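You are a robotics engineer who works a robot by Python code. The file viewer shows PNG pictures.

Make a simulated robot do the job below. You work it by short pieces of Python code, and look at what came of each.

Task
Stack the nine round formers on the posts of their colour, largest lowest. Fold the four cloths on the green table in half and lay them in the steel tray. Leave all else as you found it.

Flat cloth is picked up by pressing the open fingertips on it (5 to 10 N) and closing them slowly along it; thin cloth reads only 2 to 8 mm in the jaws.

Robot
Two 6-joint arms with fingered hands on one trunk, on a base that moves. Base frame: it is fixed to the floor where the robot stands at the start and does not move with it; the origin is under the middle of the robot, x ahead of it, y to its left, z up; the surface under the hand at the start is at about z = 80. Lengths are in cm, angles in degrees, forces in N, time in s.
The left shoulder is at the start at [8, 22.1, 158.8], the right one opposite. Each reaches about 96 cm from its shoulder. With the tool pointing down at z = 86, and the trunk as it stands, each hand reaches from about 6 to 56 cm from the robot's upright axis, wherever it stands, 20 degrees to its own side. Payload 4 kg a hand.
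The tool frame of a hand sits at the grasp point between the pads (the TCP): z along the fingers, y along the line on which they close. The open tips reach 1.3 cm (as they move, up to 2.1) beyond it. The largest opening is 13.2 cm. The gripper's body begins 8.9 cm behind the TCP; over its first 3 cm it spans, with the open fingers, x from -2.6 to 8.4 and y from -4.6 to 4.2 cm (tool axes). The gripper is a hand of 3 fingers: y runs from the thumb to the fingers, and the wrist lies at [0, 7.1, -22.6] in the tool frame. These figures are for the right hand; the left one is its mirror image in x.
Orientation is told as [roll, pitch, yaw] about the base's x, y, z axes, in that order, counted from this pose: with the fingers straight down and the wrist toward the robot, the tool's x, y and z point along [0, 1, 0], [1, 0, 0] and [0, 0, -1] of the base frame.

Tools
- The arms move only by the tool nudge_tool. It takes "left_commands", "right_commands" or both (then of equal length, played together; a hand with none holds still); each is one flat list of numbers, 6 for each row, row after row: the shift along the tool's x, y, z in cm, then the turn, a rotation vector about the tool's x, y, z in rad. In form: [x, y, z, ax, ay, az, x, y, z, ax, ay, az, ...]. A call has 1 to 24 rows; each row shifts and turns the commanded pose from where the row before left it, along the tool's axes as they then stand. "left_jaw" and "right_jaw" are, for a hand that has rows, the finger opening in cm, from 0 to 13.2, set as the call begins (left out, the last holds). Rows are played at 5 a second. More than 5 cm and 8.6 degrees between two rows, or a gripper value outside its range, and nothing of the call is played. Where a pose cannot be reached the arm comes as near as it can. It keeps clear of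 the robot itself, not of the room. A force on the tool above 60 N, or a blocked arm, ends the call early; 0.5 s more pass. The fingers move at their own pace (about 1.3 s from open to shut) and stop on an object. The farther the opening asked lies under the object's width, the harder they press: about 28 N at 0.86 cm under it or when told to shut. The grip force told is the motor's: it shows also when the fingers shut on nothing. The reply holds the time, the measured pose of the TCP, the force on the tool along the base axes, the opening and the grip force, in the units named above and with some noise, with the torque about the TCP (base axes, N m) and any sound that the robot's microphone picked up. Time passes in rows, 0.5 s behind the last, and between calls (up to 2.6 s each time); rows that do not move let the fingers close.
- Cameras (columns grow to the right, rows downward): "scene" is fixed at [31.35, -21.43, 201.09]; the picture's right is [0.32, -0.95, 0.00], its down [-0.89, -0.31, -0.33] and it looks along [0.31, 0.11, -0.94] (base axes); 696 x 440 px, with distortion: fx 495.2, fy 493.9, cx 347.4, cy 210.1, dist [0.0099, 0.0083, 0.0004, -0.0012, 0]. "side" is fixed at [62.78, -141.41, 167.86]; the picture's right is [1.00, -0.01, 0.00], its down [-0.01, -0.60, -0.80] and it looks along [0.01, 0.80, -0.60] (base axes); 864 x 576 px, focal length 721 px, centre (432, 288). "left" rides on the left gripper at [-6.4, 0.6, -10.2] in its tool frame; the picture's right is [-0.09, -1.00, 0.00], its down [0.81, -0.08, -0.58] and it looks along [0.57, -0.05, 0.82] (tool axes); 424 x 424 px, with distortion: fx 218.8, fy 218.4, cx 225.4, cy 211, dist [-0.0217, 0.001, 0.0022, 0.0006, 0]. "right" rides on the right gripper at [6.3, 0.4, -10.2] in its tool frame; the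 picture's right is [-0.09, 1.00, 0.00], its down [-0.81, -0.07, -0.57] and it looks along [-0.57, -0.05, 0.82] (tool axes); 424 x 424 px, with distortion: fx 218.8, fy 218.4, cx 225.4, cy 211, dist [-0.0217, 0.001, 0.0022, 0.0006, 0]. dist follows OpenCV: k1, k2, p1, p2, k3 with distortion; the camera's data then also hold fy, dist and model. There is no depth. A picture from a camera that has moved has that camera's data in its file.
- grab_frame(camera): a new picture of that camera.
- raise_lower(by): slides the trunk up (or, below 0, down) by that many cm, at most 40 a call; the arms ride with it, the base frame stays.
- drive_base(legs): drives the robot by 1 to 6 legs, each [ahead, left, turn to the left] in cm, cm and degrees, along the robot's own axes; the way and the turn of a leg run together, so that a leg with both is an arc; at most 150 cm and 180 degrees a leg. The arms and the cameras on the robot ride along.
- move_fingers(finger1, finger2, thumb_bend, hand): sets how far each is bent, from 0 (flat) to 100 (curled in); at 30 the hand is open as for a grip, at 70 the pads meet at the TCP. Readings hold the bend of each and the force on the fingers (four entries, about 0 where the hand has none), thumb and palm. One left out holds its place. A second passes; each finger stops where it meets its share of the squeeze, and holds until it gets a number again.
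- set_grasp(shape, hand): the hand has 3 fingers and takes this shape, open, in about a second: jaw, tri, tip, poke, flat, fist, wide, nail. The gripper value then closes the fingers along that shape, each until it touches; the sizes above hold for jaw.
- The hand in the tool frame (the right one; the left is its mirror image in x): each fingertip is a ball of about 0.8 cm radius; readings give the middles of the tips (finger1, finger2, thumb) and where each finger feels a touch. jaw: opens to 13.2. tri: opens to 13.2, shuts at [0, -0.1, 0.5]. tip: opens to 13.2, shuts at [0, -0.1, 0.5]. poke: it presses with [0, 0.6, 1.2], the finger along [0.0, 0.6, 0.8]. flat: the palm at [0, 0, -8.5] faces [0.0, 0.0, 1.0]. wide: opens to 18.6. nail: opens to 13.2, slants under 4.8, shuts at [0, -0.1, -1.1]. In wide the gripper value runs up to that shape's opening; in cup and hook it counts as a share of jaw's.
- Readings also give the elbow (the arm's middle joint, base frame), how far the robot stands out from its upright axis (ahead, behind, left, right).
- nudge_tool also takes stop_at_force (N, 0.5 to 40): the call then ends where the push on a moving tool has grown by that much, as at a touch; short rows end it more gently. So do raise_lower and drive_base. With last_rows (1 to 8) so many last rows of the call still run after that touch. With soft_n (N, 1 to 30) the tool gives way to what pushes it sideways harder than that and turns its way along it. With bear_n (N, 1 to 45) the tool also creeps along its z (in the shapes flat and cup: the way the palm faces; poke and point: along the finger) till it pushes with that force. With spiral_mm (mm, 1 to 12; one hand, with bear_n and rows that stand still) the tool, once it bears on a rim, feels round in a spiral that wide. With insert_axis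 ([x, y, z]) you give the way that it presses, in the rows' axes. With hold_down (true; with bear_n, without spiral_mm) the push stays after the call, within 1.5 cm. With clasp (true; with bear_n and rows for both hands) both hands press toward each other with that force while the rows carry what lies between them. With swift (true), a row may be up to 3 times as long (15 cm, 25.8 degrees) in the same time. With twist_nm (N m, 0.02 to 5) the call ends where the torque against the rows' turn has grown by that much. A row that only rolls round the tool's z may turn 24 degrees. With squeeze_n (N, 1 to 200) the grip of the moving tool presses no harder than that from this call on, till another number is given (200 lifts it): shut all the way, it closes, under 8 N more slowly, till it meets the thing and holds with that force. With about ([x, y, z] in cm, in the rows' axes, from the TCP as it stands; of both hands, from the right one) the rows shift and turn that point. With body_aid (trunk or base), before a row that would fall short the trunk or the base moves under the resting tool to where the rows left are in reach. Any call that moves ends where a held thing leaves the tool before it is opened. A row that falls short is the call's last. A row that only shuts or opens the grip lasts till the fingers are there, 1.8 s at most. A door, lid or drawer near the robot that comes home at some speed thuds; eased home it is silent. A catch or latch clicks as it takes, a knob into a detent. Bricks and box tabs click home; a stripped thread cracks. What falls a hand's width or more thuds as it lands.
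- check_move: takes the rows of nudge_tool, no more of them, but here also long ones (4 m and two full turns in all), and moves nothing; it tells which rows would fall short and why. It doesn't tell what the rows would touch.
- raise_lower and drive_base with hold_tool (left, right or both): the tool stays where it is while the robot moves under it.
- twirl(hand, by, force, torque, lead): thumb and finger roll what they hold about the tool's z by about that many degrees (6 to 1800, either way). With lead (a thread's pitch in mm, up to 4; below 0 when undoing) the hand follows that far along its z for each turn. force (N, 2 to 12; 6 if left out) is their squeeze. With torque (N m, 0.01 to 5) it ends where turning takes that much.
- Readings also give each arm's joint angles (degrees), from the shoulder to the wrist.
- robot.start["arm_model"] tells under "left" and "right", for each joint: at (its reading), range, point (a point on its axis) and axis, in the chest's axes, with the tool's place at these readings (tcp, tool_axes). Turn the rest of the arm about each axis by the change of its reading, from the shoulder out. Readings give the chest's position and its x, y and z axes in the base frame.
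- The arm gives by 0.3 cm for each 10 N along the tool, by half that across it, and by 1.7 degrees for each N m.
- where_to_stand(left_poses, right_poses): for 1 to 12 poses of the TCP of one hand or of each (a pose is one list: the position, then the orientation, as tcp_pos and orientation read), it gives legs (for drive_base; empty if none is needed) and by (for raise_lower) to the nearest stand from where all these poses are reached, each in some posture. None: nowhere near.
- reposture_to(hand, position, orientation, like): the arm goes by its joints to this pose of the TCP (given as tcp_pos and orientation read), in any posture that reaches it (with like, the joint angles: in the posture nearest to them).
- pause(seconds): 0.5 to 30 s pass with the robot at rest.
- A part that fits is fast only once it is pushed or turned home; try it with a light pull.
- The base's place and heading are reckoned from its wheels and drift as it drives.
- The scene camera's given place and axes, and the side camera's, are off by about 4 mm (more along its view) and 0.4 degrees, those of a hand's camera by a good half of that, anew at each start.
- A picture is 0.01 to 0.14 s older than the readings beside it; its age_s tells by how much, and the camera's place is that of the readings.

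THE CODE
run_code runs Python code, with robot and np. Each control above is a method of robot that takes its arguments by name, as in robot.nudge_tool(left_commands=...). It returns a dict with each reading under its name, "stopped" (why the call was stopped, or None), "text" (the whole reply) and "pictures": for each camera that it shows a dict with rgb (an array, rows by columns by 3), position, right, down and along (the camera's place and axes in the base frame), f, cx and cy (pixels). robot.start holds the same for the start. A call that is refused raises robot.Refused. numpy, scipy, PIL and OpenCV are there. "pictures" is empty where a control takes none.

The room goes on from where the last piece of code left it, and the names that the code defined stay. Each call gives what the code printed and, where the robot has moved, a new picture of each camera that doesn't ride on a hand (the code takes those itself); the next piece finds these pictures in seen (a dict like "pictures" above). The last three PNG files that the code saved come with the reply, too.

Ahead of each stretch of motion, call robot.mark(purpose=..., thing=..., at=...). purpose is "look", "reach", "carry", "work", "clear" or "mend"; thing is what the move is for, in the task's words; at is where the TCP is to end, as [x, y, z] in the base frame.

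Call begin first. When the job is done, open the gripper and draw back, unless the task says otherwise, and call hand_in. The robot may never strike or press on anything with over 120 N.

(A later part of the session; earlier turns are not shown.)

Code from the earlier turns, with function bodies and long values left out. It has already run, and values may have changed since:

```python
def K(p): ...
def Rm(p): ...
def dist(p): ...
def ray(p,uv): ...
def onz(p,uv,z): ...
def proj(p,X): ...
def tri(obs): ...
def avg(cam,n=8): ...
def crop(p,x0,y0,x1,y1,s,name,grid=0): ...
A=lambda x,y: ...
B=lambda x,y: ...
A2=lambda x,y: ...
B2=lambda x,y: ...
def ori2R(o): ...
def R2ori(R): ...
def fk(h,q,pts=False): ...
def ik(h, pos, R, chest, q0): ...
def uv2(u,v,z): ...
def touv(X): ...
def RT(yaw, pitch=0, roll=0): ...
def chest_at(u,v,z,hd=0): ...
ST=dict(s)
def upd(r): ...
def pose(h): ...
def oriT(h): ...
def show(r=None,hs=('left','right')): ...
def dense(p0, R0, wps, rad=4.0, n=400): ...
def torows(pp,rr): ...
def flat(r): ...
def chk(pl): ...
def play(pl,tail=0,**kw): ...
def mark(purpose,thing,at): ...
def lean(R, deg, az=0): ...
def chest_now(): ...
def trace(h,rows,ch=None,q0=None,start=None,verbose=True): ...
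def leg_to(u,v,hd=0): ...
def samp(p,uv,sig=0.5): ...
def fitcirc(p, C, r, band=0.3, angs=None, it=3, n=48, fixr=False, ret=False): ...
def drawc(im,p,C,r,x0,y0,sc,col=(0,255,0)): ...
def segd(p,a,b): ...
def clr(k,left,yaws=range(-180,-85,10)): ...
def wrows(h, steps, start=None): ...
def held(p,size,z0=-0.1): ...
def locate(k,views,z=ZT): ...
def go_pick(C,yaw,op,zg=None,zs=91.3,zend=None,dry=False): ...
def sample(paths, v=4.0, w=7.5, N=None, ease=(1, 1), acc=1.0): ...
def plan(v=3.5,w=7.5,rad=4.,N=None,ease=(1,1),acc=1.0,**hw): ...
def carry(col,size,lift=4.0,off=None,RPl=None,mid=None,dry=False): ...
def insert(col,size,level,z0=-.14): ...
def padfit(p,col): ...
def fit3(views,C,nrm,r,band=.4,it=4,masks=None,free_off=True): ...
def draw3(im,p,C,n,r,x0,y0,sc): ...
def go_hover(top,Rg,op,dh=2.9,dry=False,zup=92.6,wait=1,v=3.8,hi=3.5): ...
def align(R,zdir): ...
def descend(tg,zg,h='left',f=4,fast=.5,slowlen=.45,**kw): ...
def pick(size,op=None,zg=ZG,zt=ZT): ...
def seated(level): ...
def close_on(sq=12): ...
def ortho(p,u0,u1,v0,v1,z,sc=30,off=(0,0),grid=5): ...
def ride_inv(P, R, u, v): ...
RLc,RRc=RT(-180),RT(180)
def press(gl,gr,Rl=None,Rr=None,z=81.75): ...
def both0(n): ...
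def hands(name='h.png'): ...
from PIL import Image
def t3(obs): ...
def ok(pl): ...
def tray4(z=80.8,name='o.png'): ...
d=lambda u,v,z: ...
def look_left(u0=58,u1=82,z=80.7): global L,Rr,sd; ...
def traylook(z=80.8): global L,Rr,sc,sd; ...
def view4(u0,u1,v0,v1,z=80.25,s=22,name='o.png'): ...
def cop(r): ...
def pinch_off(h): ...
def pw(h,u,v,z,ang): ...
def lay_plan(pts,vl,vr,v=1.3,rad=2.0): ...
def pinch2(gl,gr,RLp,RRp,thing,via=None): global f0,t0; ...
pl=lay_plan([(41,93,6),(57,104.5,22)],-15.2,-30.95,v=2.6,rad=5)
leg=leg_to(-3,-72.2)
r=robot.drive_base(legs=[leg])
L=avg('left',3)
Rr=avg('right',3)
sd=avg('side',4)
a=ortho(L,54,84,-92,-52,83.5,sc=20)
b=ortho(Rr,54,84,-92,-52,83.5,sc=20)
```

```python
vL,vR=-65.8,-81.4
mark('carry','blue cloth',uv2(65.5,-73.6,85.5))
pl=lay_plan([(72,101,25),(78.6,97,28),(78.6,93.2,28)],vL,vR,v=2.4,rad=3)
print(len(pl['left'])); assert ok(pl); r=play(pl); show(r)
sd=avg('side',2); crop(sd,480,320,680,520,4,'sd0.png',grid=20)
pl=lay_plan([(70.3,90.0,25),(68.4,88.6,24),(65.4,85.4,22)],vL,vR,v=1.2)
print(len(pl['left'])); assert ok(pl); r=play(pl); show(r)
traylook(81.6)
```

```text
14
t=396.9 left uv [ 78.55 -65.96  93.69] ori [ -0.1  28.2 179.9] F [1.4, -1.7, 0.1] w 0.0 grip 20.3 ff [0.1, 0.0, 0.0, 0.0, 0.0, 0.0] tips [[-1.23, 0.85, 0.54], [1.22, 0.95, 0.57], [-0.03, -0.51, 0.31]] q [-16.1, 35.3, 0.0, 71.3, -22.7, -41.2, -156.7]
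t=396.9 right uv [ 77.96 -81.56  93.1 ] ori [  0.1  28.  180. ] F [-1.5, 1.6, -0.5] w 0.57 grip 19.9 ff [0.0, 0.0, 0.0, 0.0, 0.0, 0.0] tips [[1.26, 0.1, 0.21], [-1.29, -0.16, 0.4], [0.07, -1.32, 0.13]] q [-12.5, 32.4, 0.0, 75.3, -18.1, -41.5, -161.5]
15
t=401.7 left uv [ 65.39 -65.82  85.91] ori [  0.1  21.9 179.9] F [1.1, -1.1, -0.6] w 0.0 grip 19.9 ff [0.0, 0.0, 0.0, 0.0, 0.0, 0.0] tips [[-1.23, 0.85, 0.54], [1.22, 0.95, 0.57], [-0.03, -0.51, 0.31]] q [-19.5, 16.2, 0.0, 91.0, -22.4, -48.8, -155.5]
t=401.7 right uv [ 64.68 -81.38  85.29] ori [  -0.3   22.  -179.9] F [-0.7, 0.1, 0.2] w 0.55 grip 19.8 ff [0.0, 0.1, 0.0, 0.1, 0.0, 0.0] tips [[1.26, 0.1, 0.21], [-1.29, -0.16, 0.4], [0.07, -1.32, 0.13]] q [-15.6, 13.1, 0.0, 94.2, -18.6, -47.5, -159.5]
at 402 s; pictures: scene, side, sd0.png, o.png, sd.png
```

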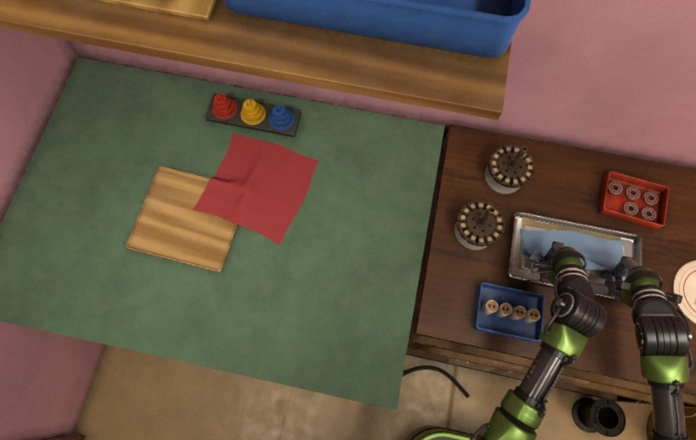

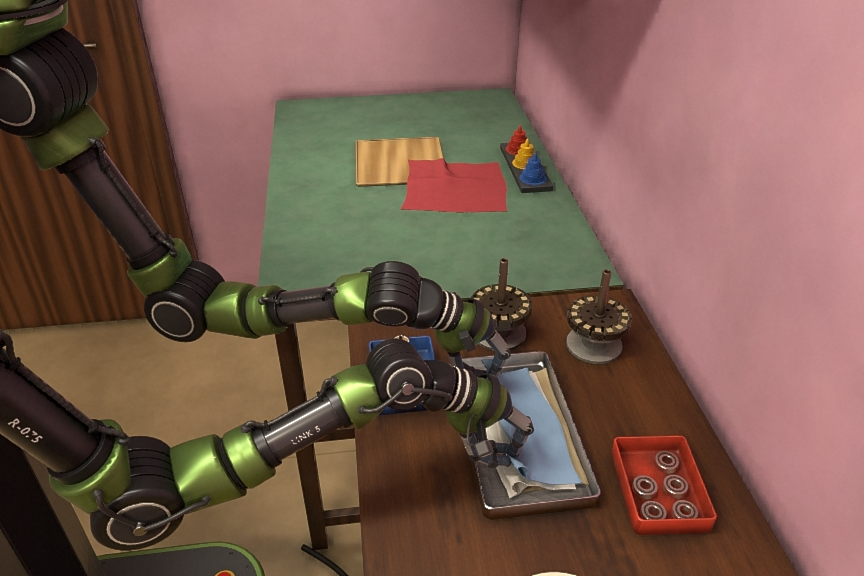

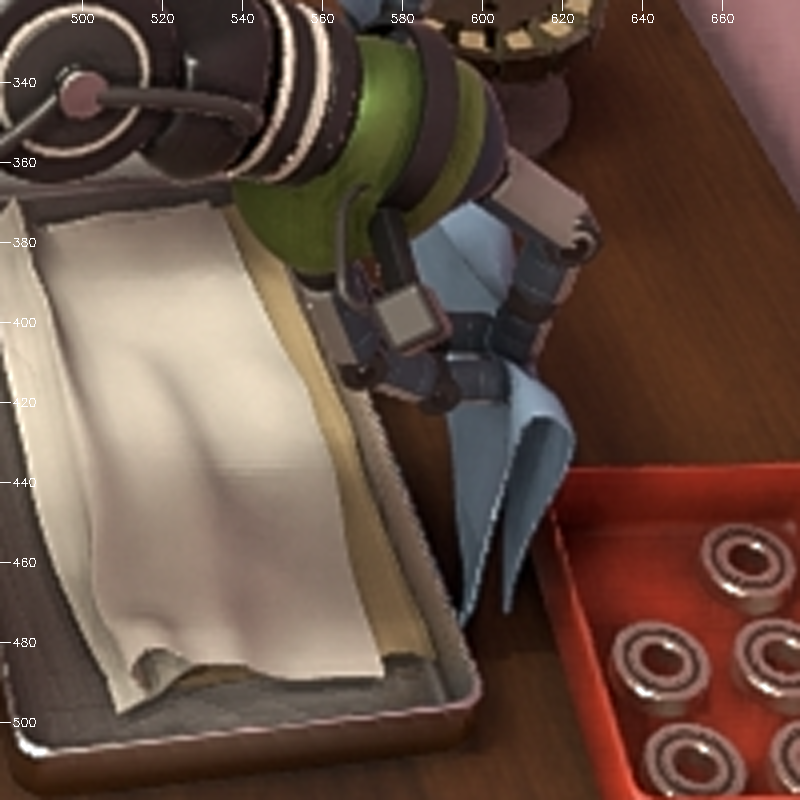

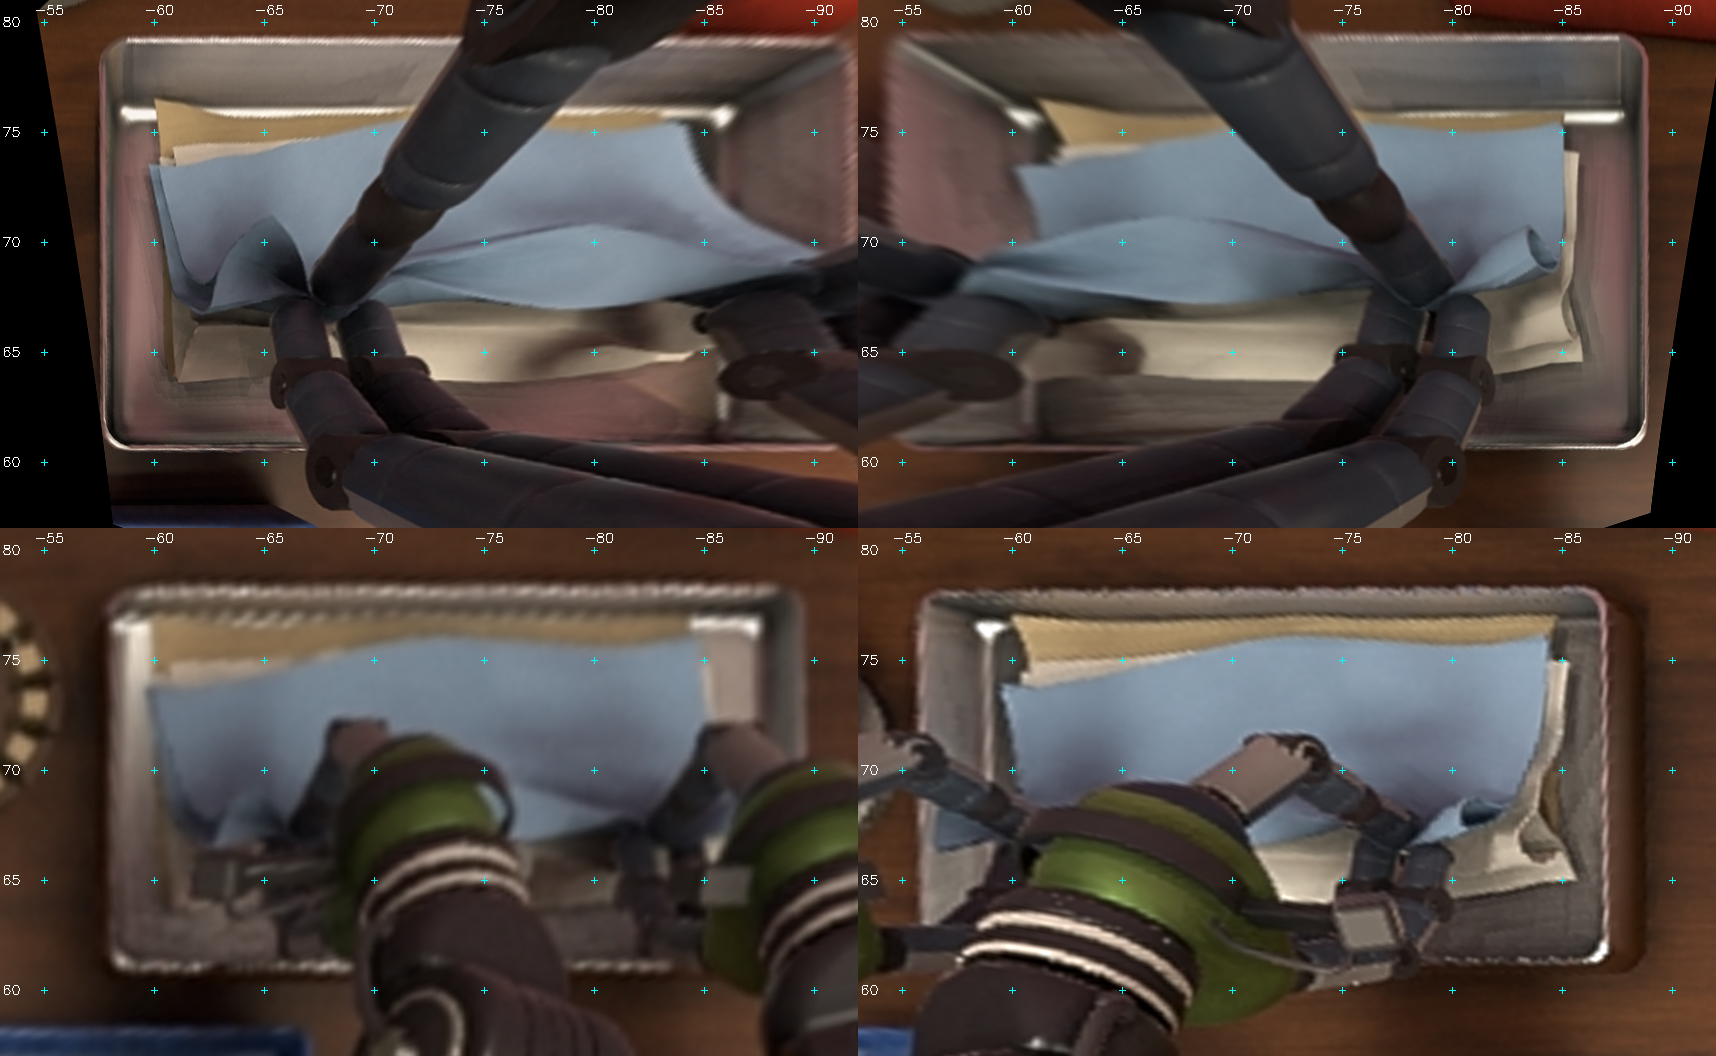

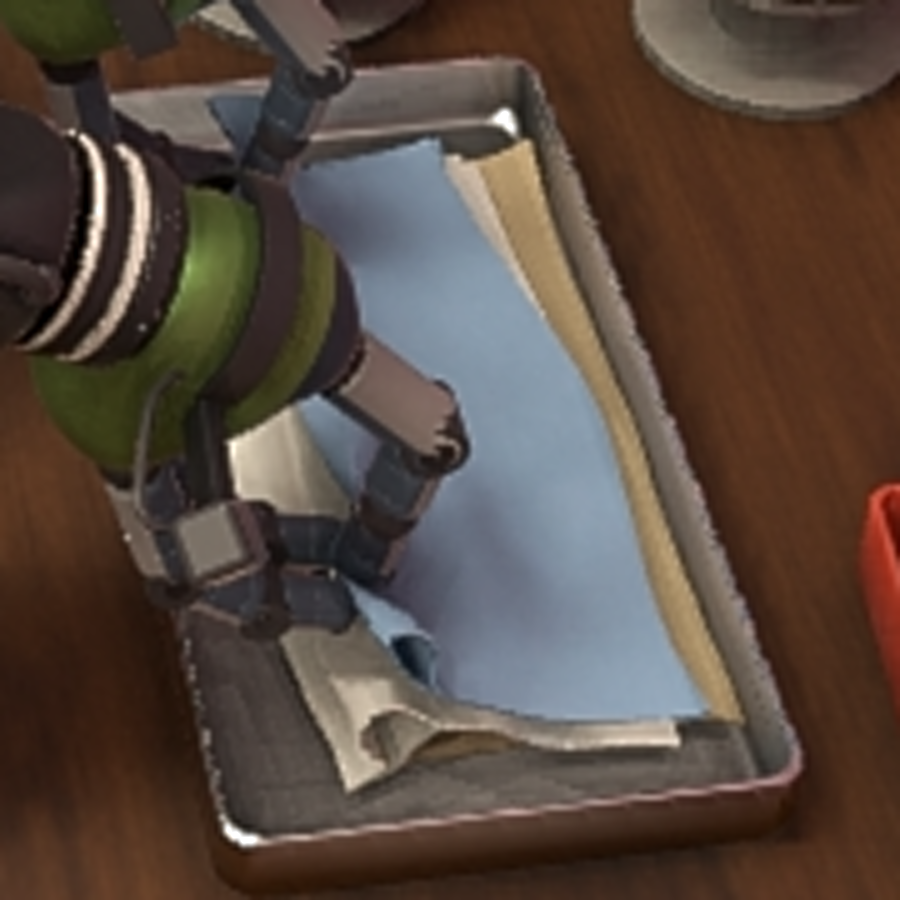

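```python
crop(sd,505,440,600,505,10,'sd0.png')
mark('clear','blue cloth',uv2(60,-72.5,97))
pL=touv(pose('left')[0]); pR=touv(pose('right')[0])
bu,bv=touv(np.r_[ST['robot x, y, heading'][:2],0])[:2]
pl=plan(v=2.4,rad=3,left=[(uv2(pL[0]-0.5,vL,89.5),None),(uv2(60,bv+8,96),lean(RLc,12))],right=[(uv2(pR[0]-0.4,vR,89),None),(uv2(60,bv-8,96),lean(RRc,12))])
for h in pl: pl[h]=np.vstack([np.zeros((2,6)),np.array(pl[h]).reshape(-1,6)])
r=play(pl,left_jaw=3.4,right_jaw=3.4); show(r)
traylook(81.6)
```

```text
t=404.8 left uv [ 59.98 -64.17  95.97] ori [ -0.1  11.9 179.9] F [0.7, 0.5, -1.4] w 3.46 grip 0.1 ff [0.1, 0.0, 0.0, 0.0, 0.1, 0.1] tips [[-1.21, 2.5, 0.47], [1.21, 2.46, 0.66], [0.04, -2.63, 0.37]] q [-18.6, 19.6, 0.0, 108.2, -14.7, -77.6, -165.4]
t=404.8 right uv [ 59.98 -80.17  96.02] ori [  0.3  12.1 179.9] F [-1.2, -0.5, -1.0] w 3.43 grip 0.0 ff [0.0, 0.0, 0.0, 0.0, 0.0, 0.1] tips [[1.22, 2.47, 0.48], [-1.23, 2.45, 0.62], [0.09, -2.62, 0.44]] q [-17.9, 19.2, 0.0, 108.9, -14.9, -77.7, -165.5]
at 405 s; pictures: scene, side, sd0.png, o.png, sd.png
```

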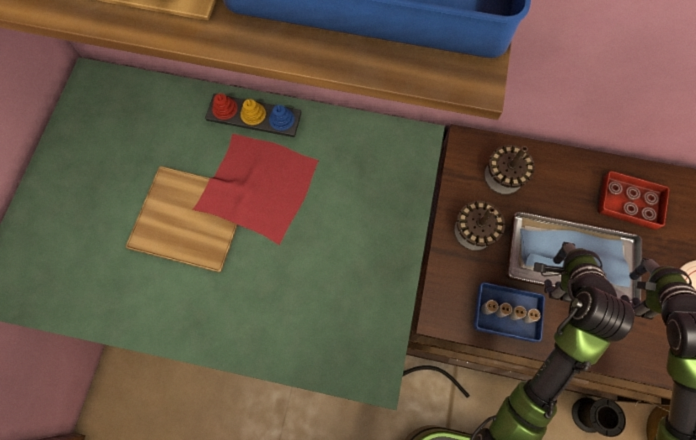

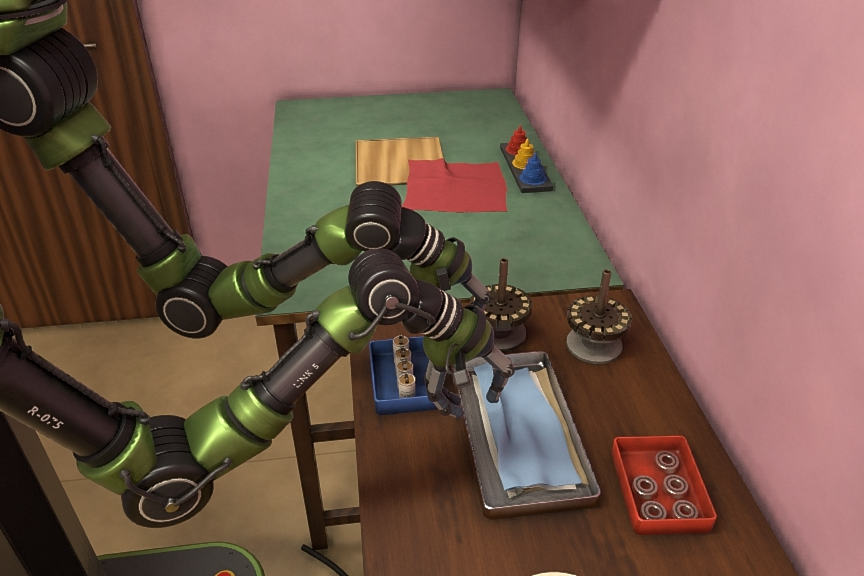

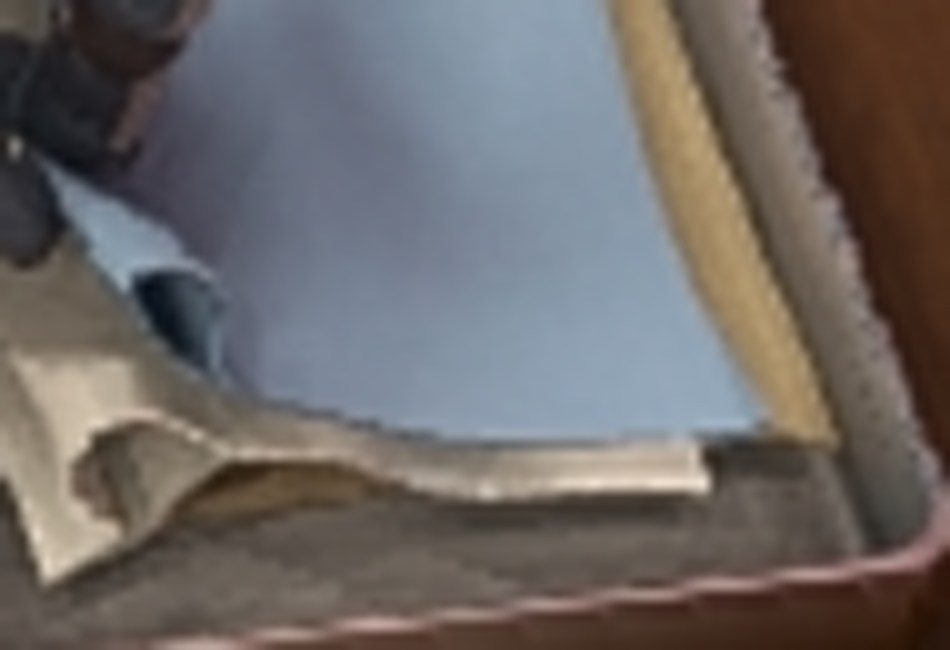

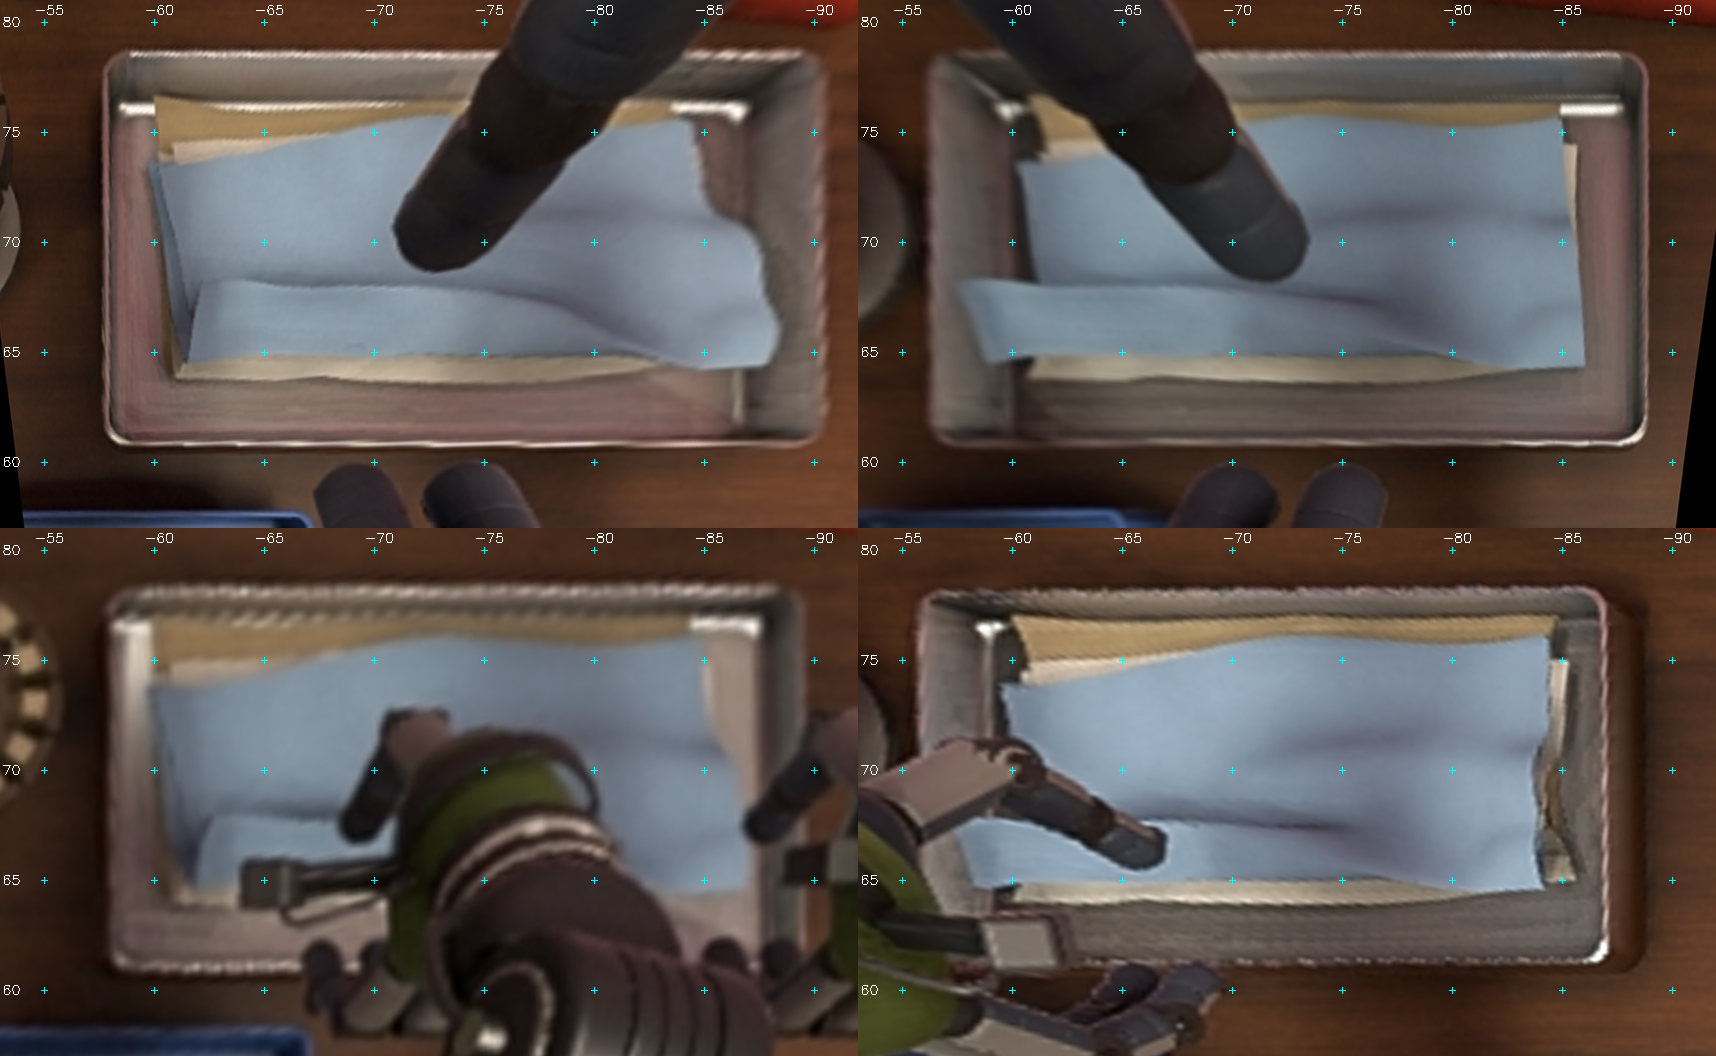

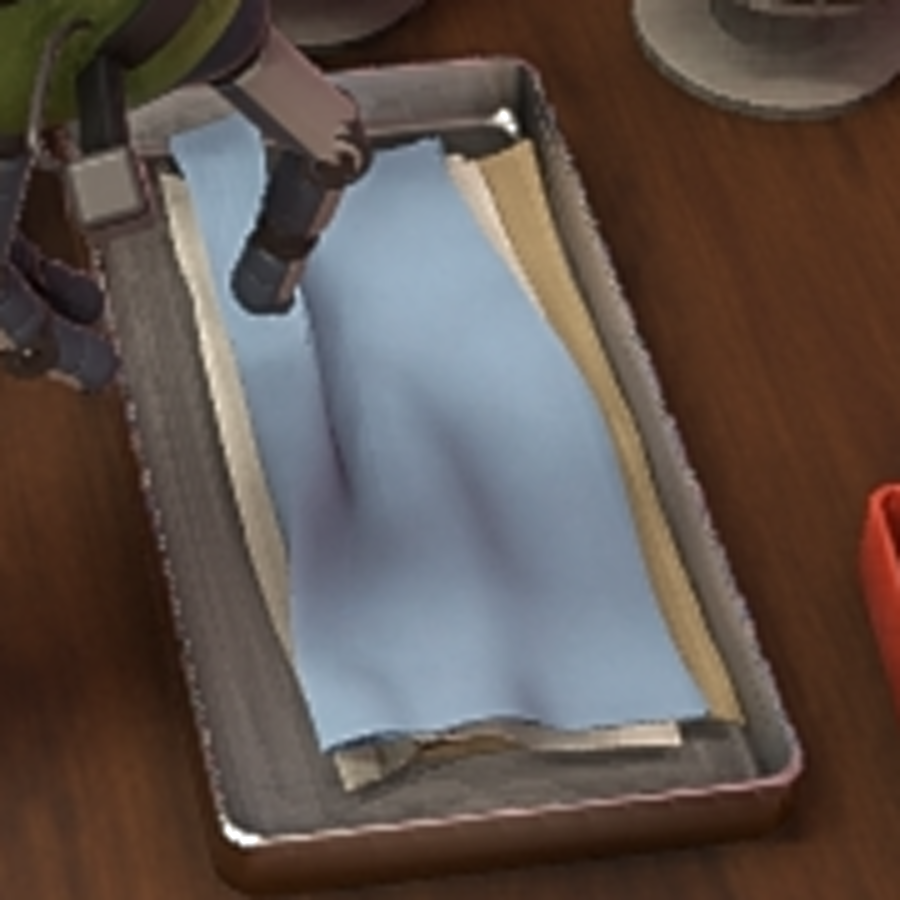

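```python
mark('work','blue cloth',uv2(65.4,-66,85))
R12=lean(RT(-179),12)
pl=plan(v=2.4,rad=2.5,left=[(uv2(70.5,-66,89.5),R12),(uv2(72.2,-66,84.9),R12)])
assert ok(pl); r=play(pl)
pl=plan(v=1.2,rad=1.2,left=[(uv2(65.3,-66,84.9),R12),(uv2(64.2,-66,87.5),R12)])
pl2=None
r=play(pl); show(r,('left',))
pl=plan(v=2.6,left=[(uv2(60,bv+8,96),lean(RLc,12))]); r=play(pl)
traylook(81.6)
```

```text
t=409.4 left uv [ 64.13 -66.06  87.47] ori [   0.3   11.7 -178.6] F [0.8, 0.4, -0.9] w 3.46 grip 0.0 ff [0.0, 0.0, 0.1, 0.0, 0.1, 0.0] tips [[-1.21, 2.5, 0.47], [1.21, 2.46, 0.66], [0.04, -2.63, 0.37]] q [-19.3, 21.0, 0.0, 90.7, -17.8, -62.8, -158.5]
at 411 s; pictures: scene, side, o.png, sd.png
```

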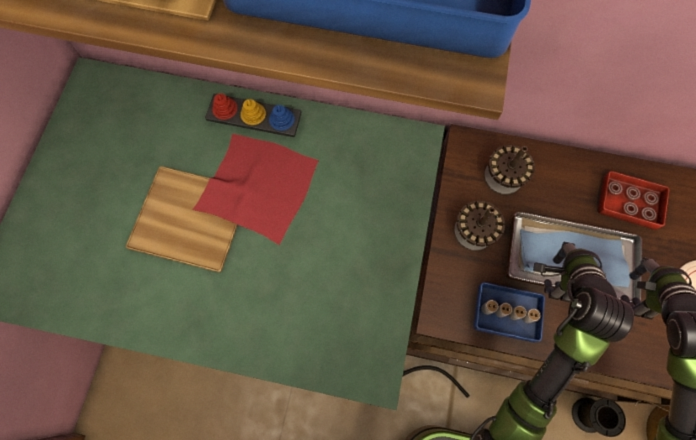

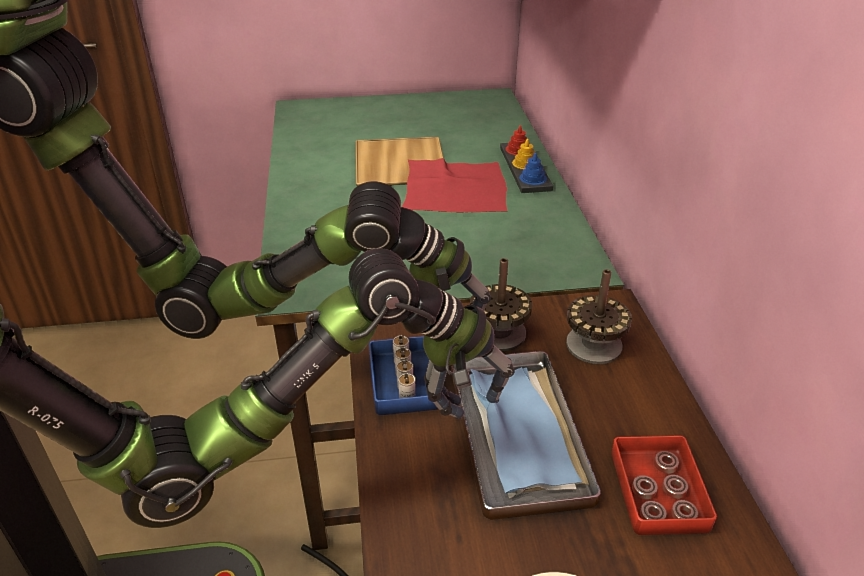

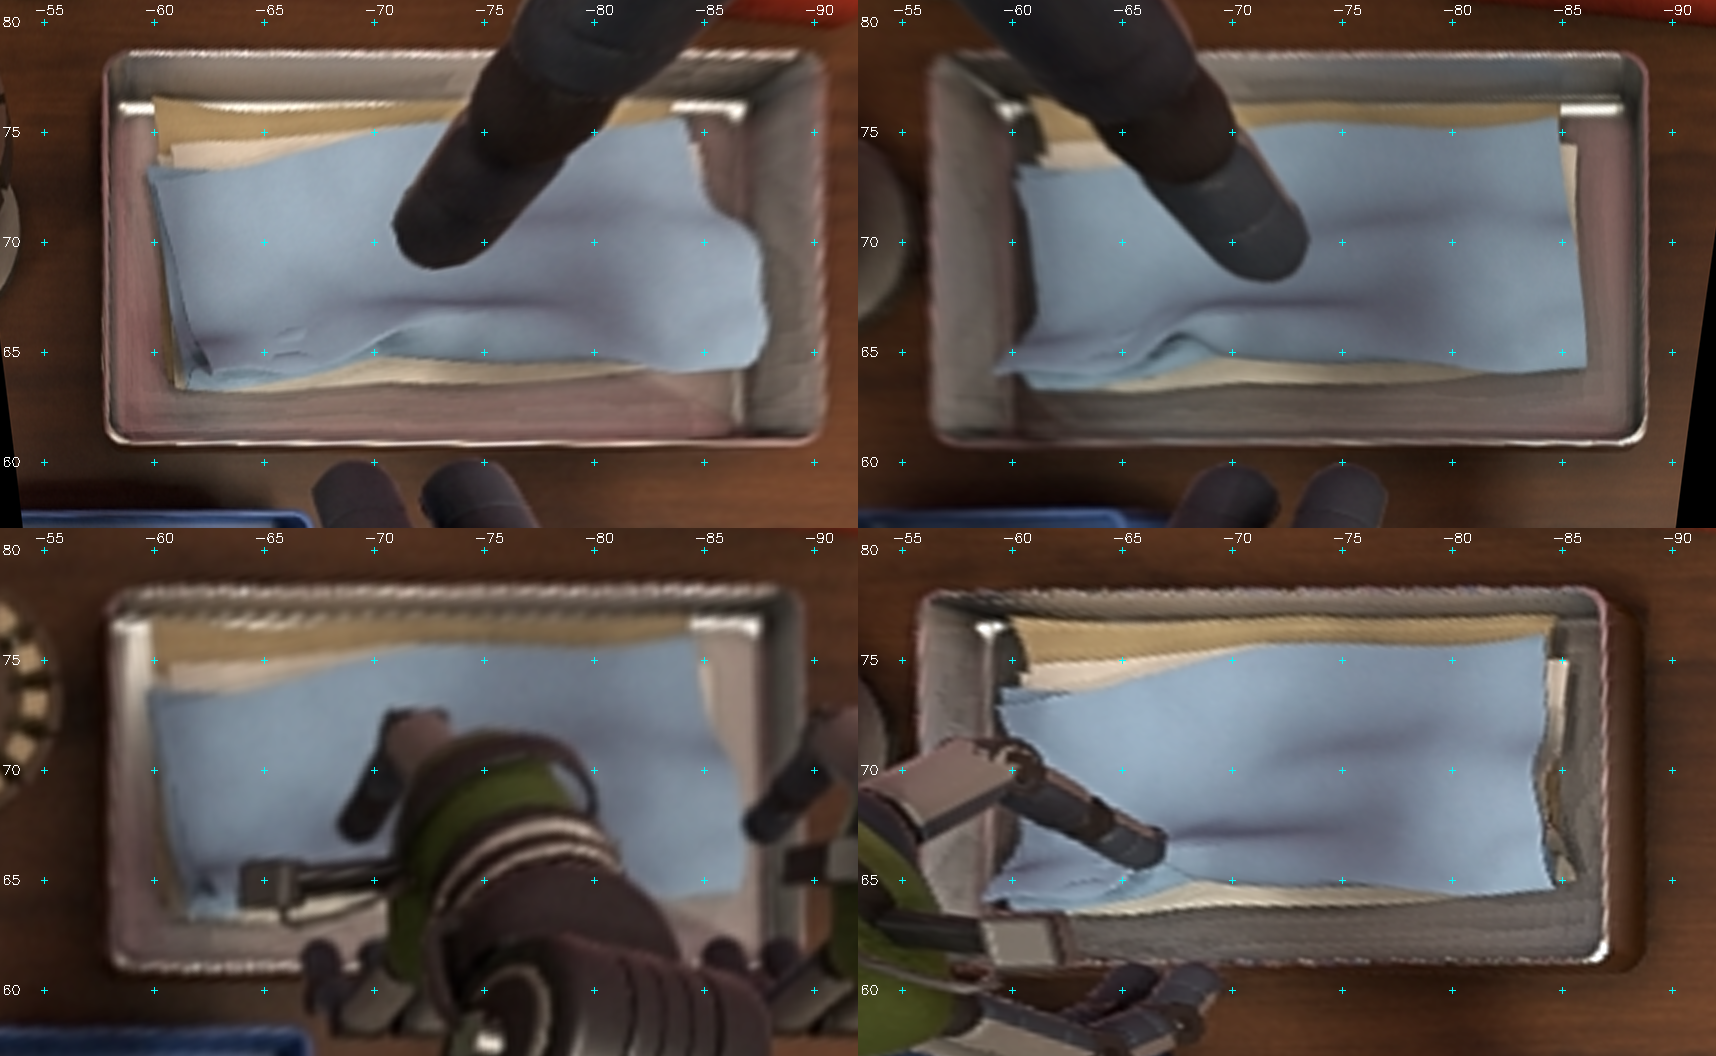

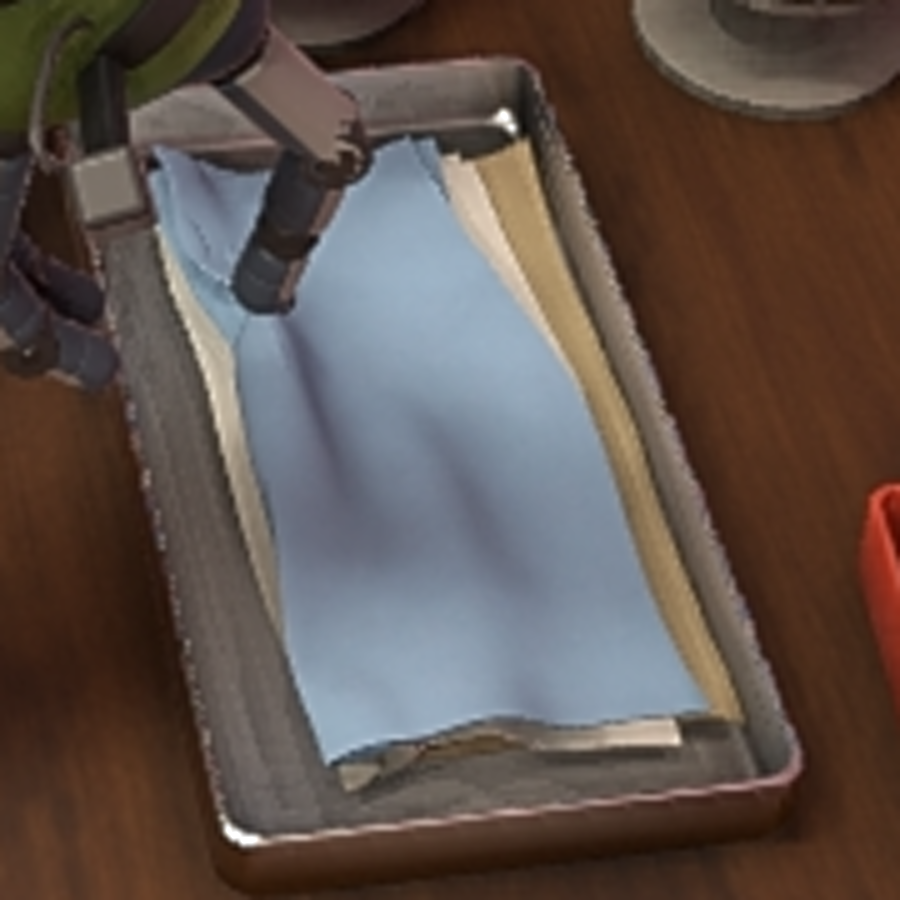

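```python
mark('reach','red cloth',uv2(69.9,1.3,86))
pl=plan(v=3.0,left=[(uv2(60,bv+21.5,98),lean(RT(-168),8))],right=[(uv2(61,bv+4.5,97),lean(RT(172),8))])
assert ok(pl)
r=play(pl,left_jaw=4.8,right_jaw=4.8)
leg=leg_to(-3,-4); print(leg)
r=robot.drive_base(legs=[leg]); upd(r); show(r); print(r['robot x, y, heading'], r['stopped'])
L=avg('left',3); Rr=avg('right',3); sc=avg('scene',3); sd=avg('side',3)
view4(53,88,-9,26)
crop(sd,440,340,620,520,5,'sd.png')
```

```text
[-0.1, 68.17, -0.3]
t=417.1 left uv [59.63 16.16 97.97] ori [   2.     7.9 -167.9] F [0.4, 0.1, -0.4] w 4.78 grip 0.1 ff [0.0, 0.0, 0.1, 0.0, 0.0, 0.1] tips [[-1.2, 3.16, 0.63], [1.25, 3.16, 0.65], [0.05, -3.38, 0.39]] q [-3.2, 21.1, 0.0, 111.6, -9.8, -85.4, -167.8]
t=417.1 right uv [60.65 -0.81 97.03] ori [ -1.1   7.8 171.5] F [-0.3, -0.1, -0.3] w 4.76 grip 0.0 ff [0.0, 0.0, 0.0, 0.0, 0.0, 0.1] tips [[1.17, 3.24, 0.43], [-1.18, 3.25, 0.53], [0.04, -3.3, 0.31]] q [-30.7, 31.1, 0.0, 92.8, -27.4, -83.6, -147.4]
[-2.85, -5.45, 6.6] None
at 417 s; pictures: scene, side, o.png, sd.png
```

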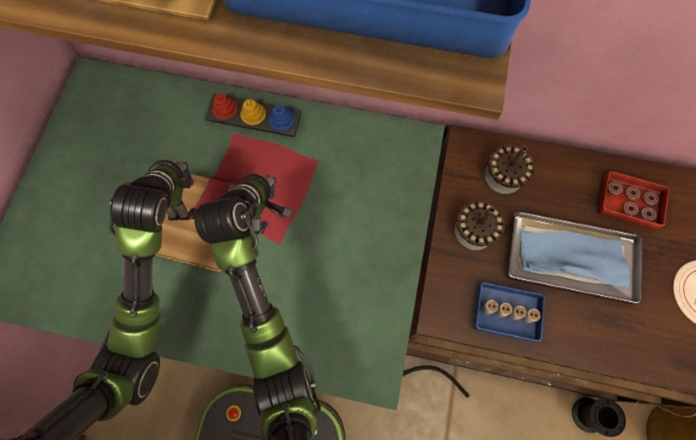

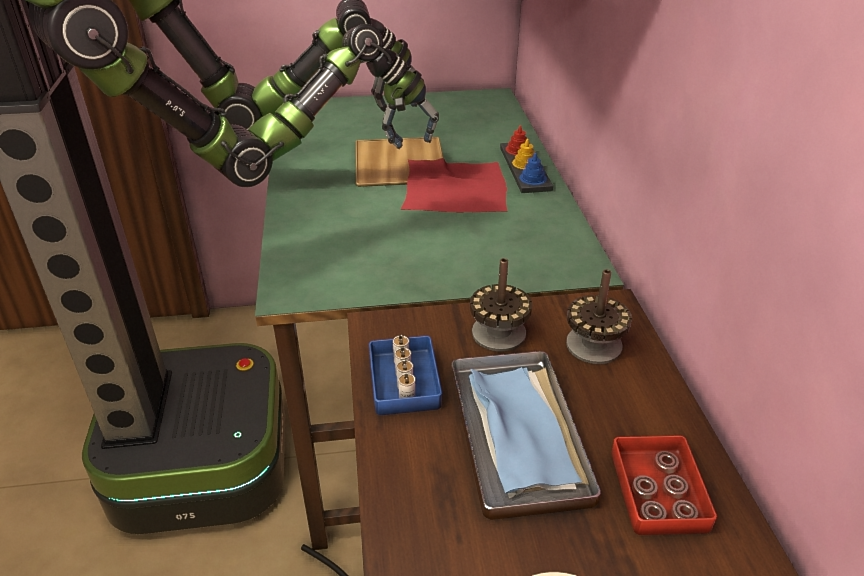

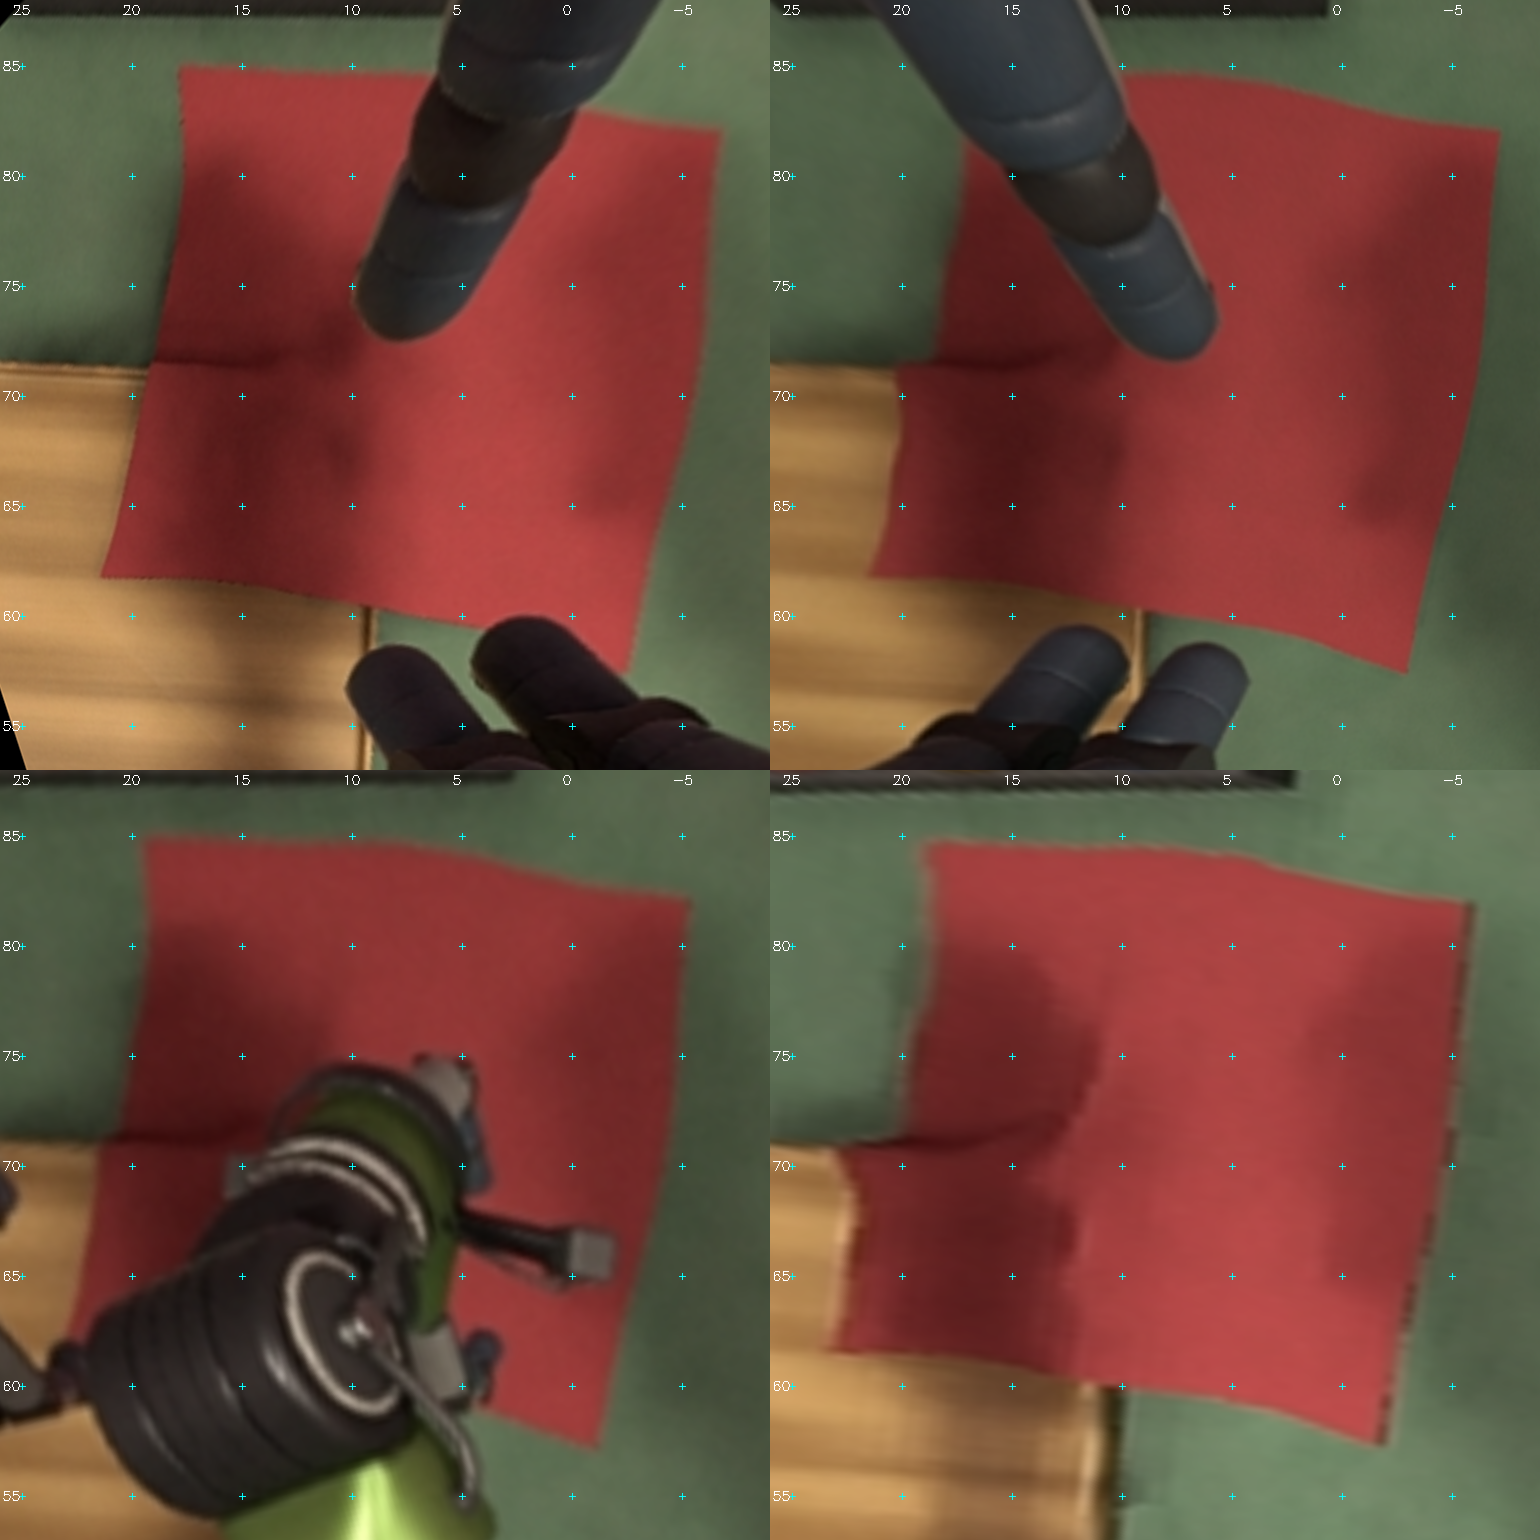

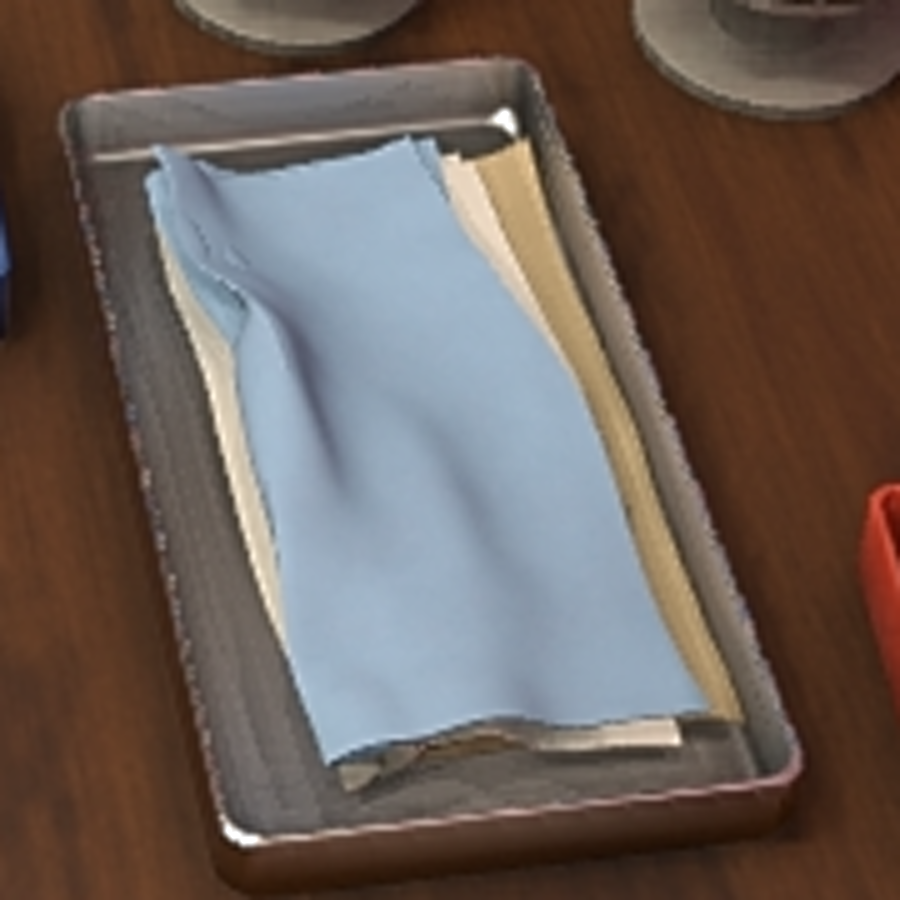

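```python
Ra=lean(RT(171),-0.3); Rb=lean(RT(179),-0.3)
mark('reach','red cloth',uv2(70.4,-0.9,81.5))
pl=plan(v=2.6,rad=3,right=[(uv2(70,-0.9,87),Ra),(uv2(70.4,-0.9,82.6),Ra)])
assert ok(pl); r=play(pl); tR=np.array(r['right_wrist_torque']); fR=np.array(r['right_force'])
pl=plan(N=2,right=[(uv2(70.4,-0.9,81.55),Ra)])
r=play(pl,tail=3,bear_n=5); show(r,('right',))
zc=touv(pose('right')[0])[2]
if r['right_force'][2]>3:
    mark('work','red cloth',uv2(68.4,-13.2,81.5))
    pl=plan(v=1.3,N=12,left=[(uv2(63,4,95),lean(RT(-179),4))],right=[(uv2(68.4,-13.2,zc),Rb)])
    assert ok(pl); r=play(pl); show(r)
L=avg('left',3); Rr=avg('right',3); sc=avg('scene',3); sd=avg('side',3)
view4(52,87,-22,14)
```

```text
t=421.8 right uv [70.37 -0.96 81.43] ori [  0.   -0.5 171.4] F [-1.1, -3.0, 6.4] w 4.89 grip 0.1 ff [0.1, 0.0, 0.0, 0.1, 1.9, 0.0] tips [[1.17, 3.24, 0.43], [-1.18, 3.25, 0.53], [0.04, -3.3, 0.31]] q [-24.9, 49.9, 0.0, 34.2, -26.4, -52.5, -136.1]
t=424.8 left uv [63.05  4.03 95.  ] ori [   0.3    4.1 -179. ] F [0.5, 0.8, -0.6] w 4.78 grip 0.1 ff [0.1, 0.0, 0.0, 0.0, 0.0, 0.0] tips [[-1.2, 3.16, 0.63], [1.25, 3.16, 0.65], [0.05, -3.38, 0.39]] q [-14.7, 27.4, 0.0, 96.4, -10.7, -80.8, -166.8]
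t=424.8 right uv [ 68.35 -13.01  81.49] ori [  0.   -0.1 178.9] F [-0.7, 2.6, 5.3] w 4.78 grip 0.1 ff [0.1, 0.0, 0.0, 0.1, 0.0, 0.1] tips [[1.17, 3.24, 0.43], [-1.21, 3.29, 0.47], [0.04, -3.3, 0.31]] q [-14.2, 33.3, 0.0, 64.1, -11.5, -59.0, -162.1]
at 425 s; pictures: scene, side, o.png
```

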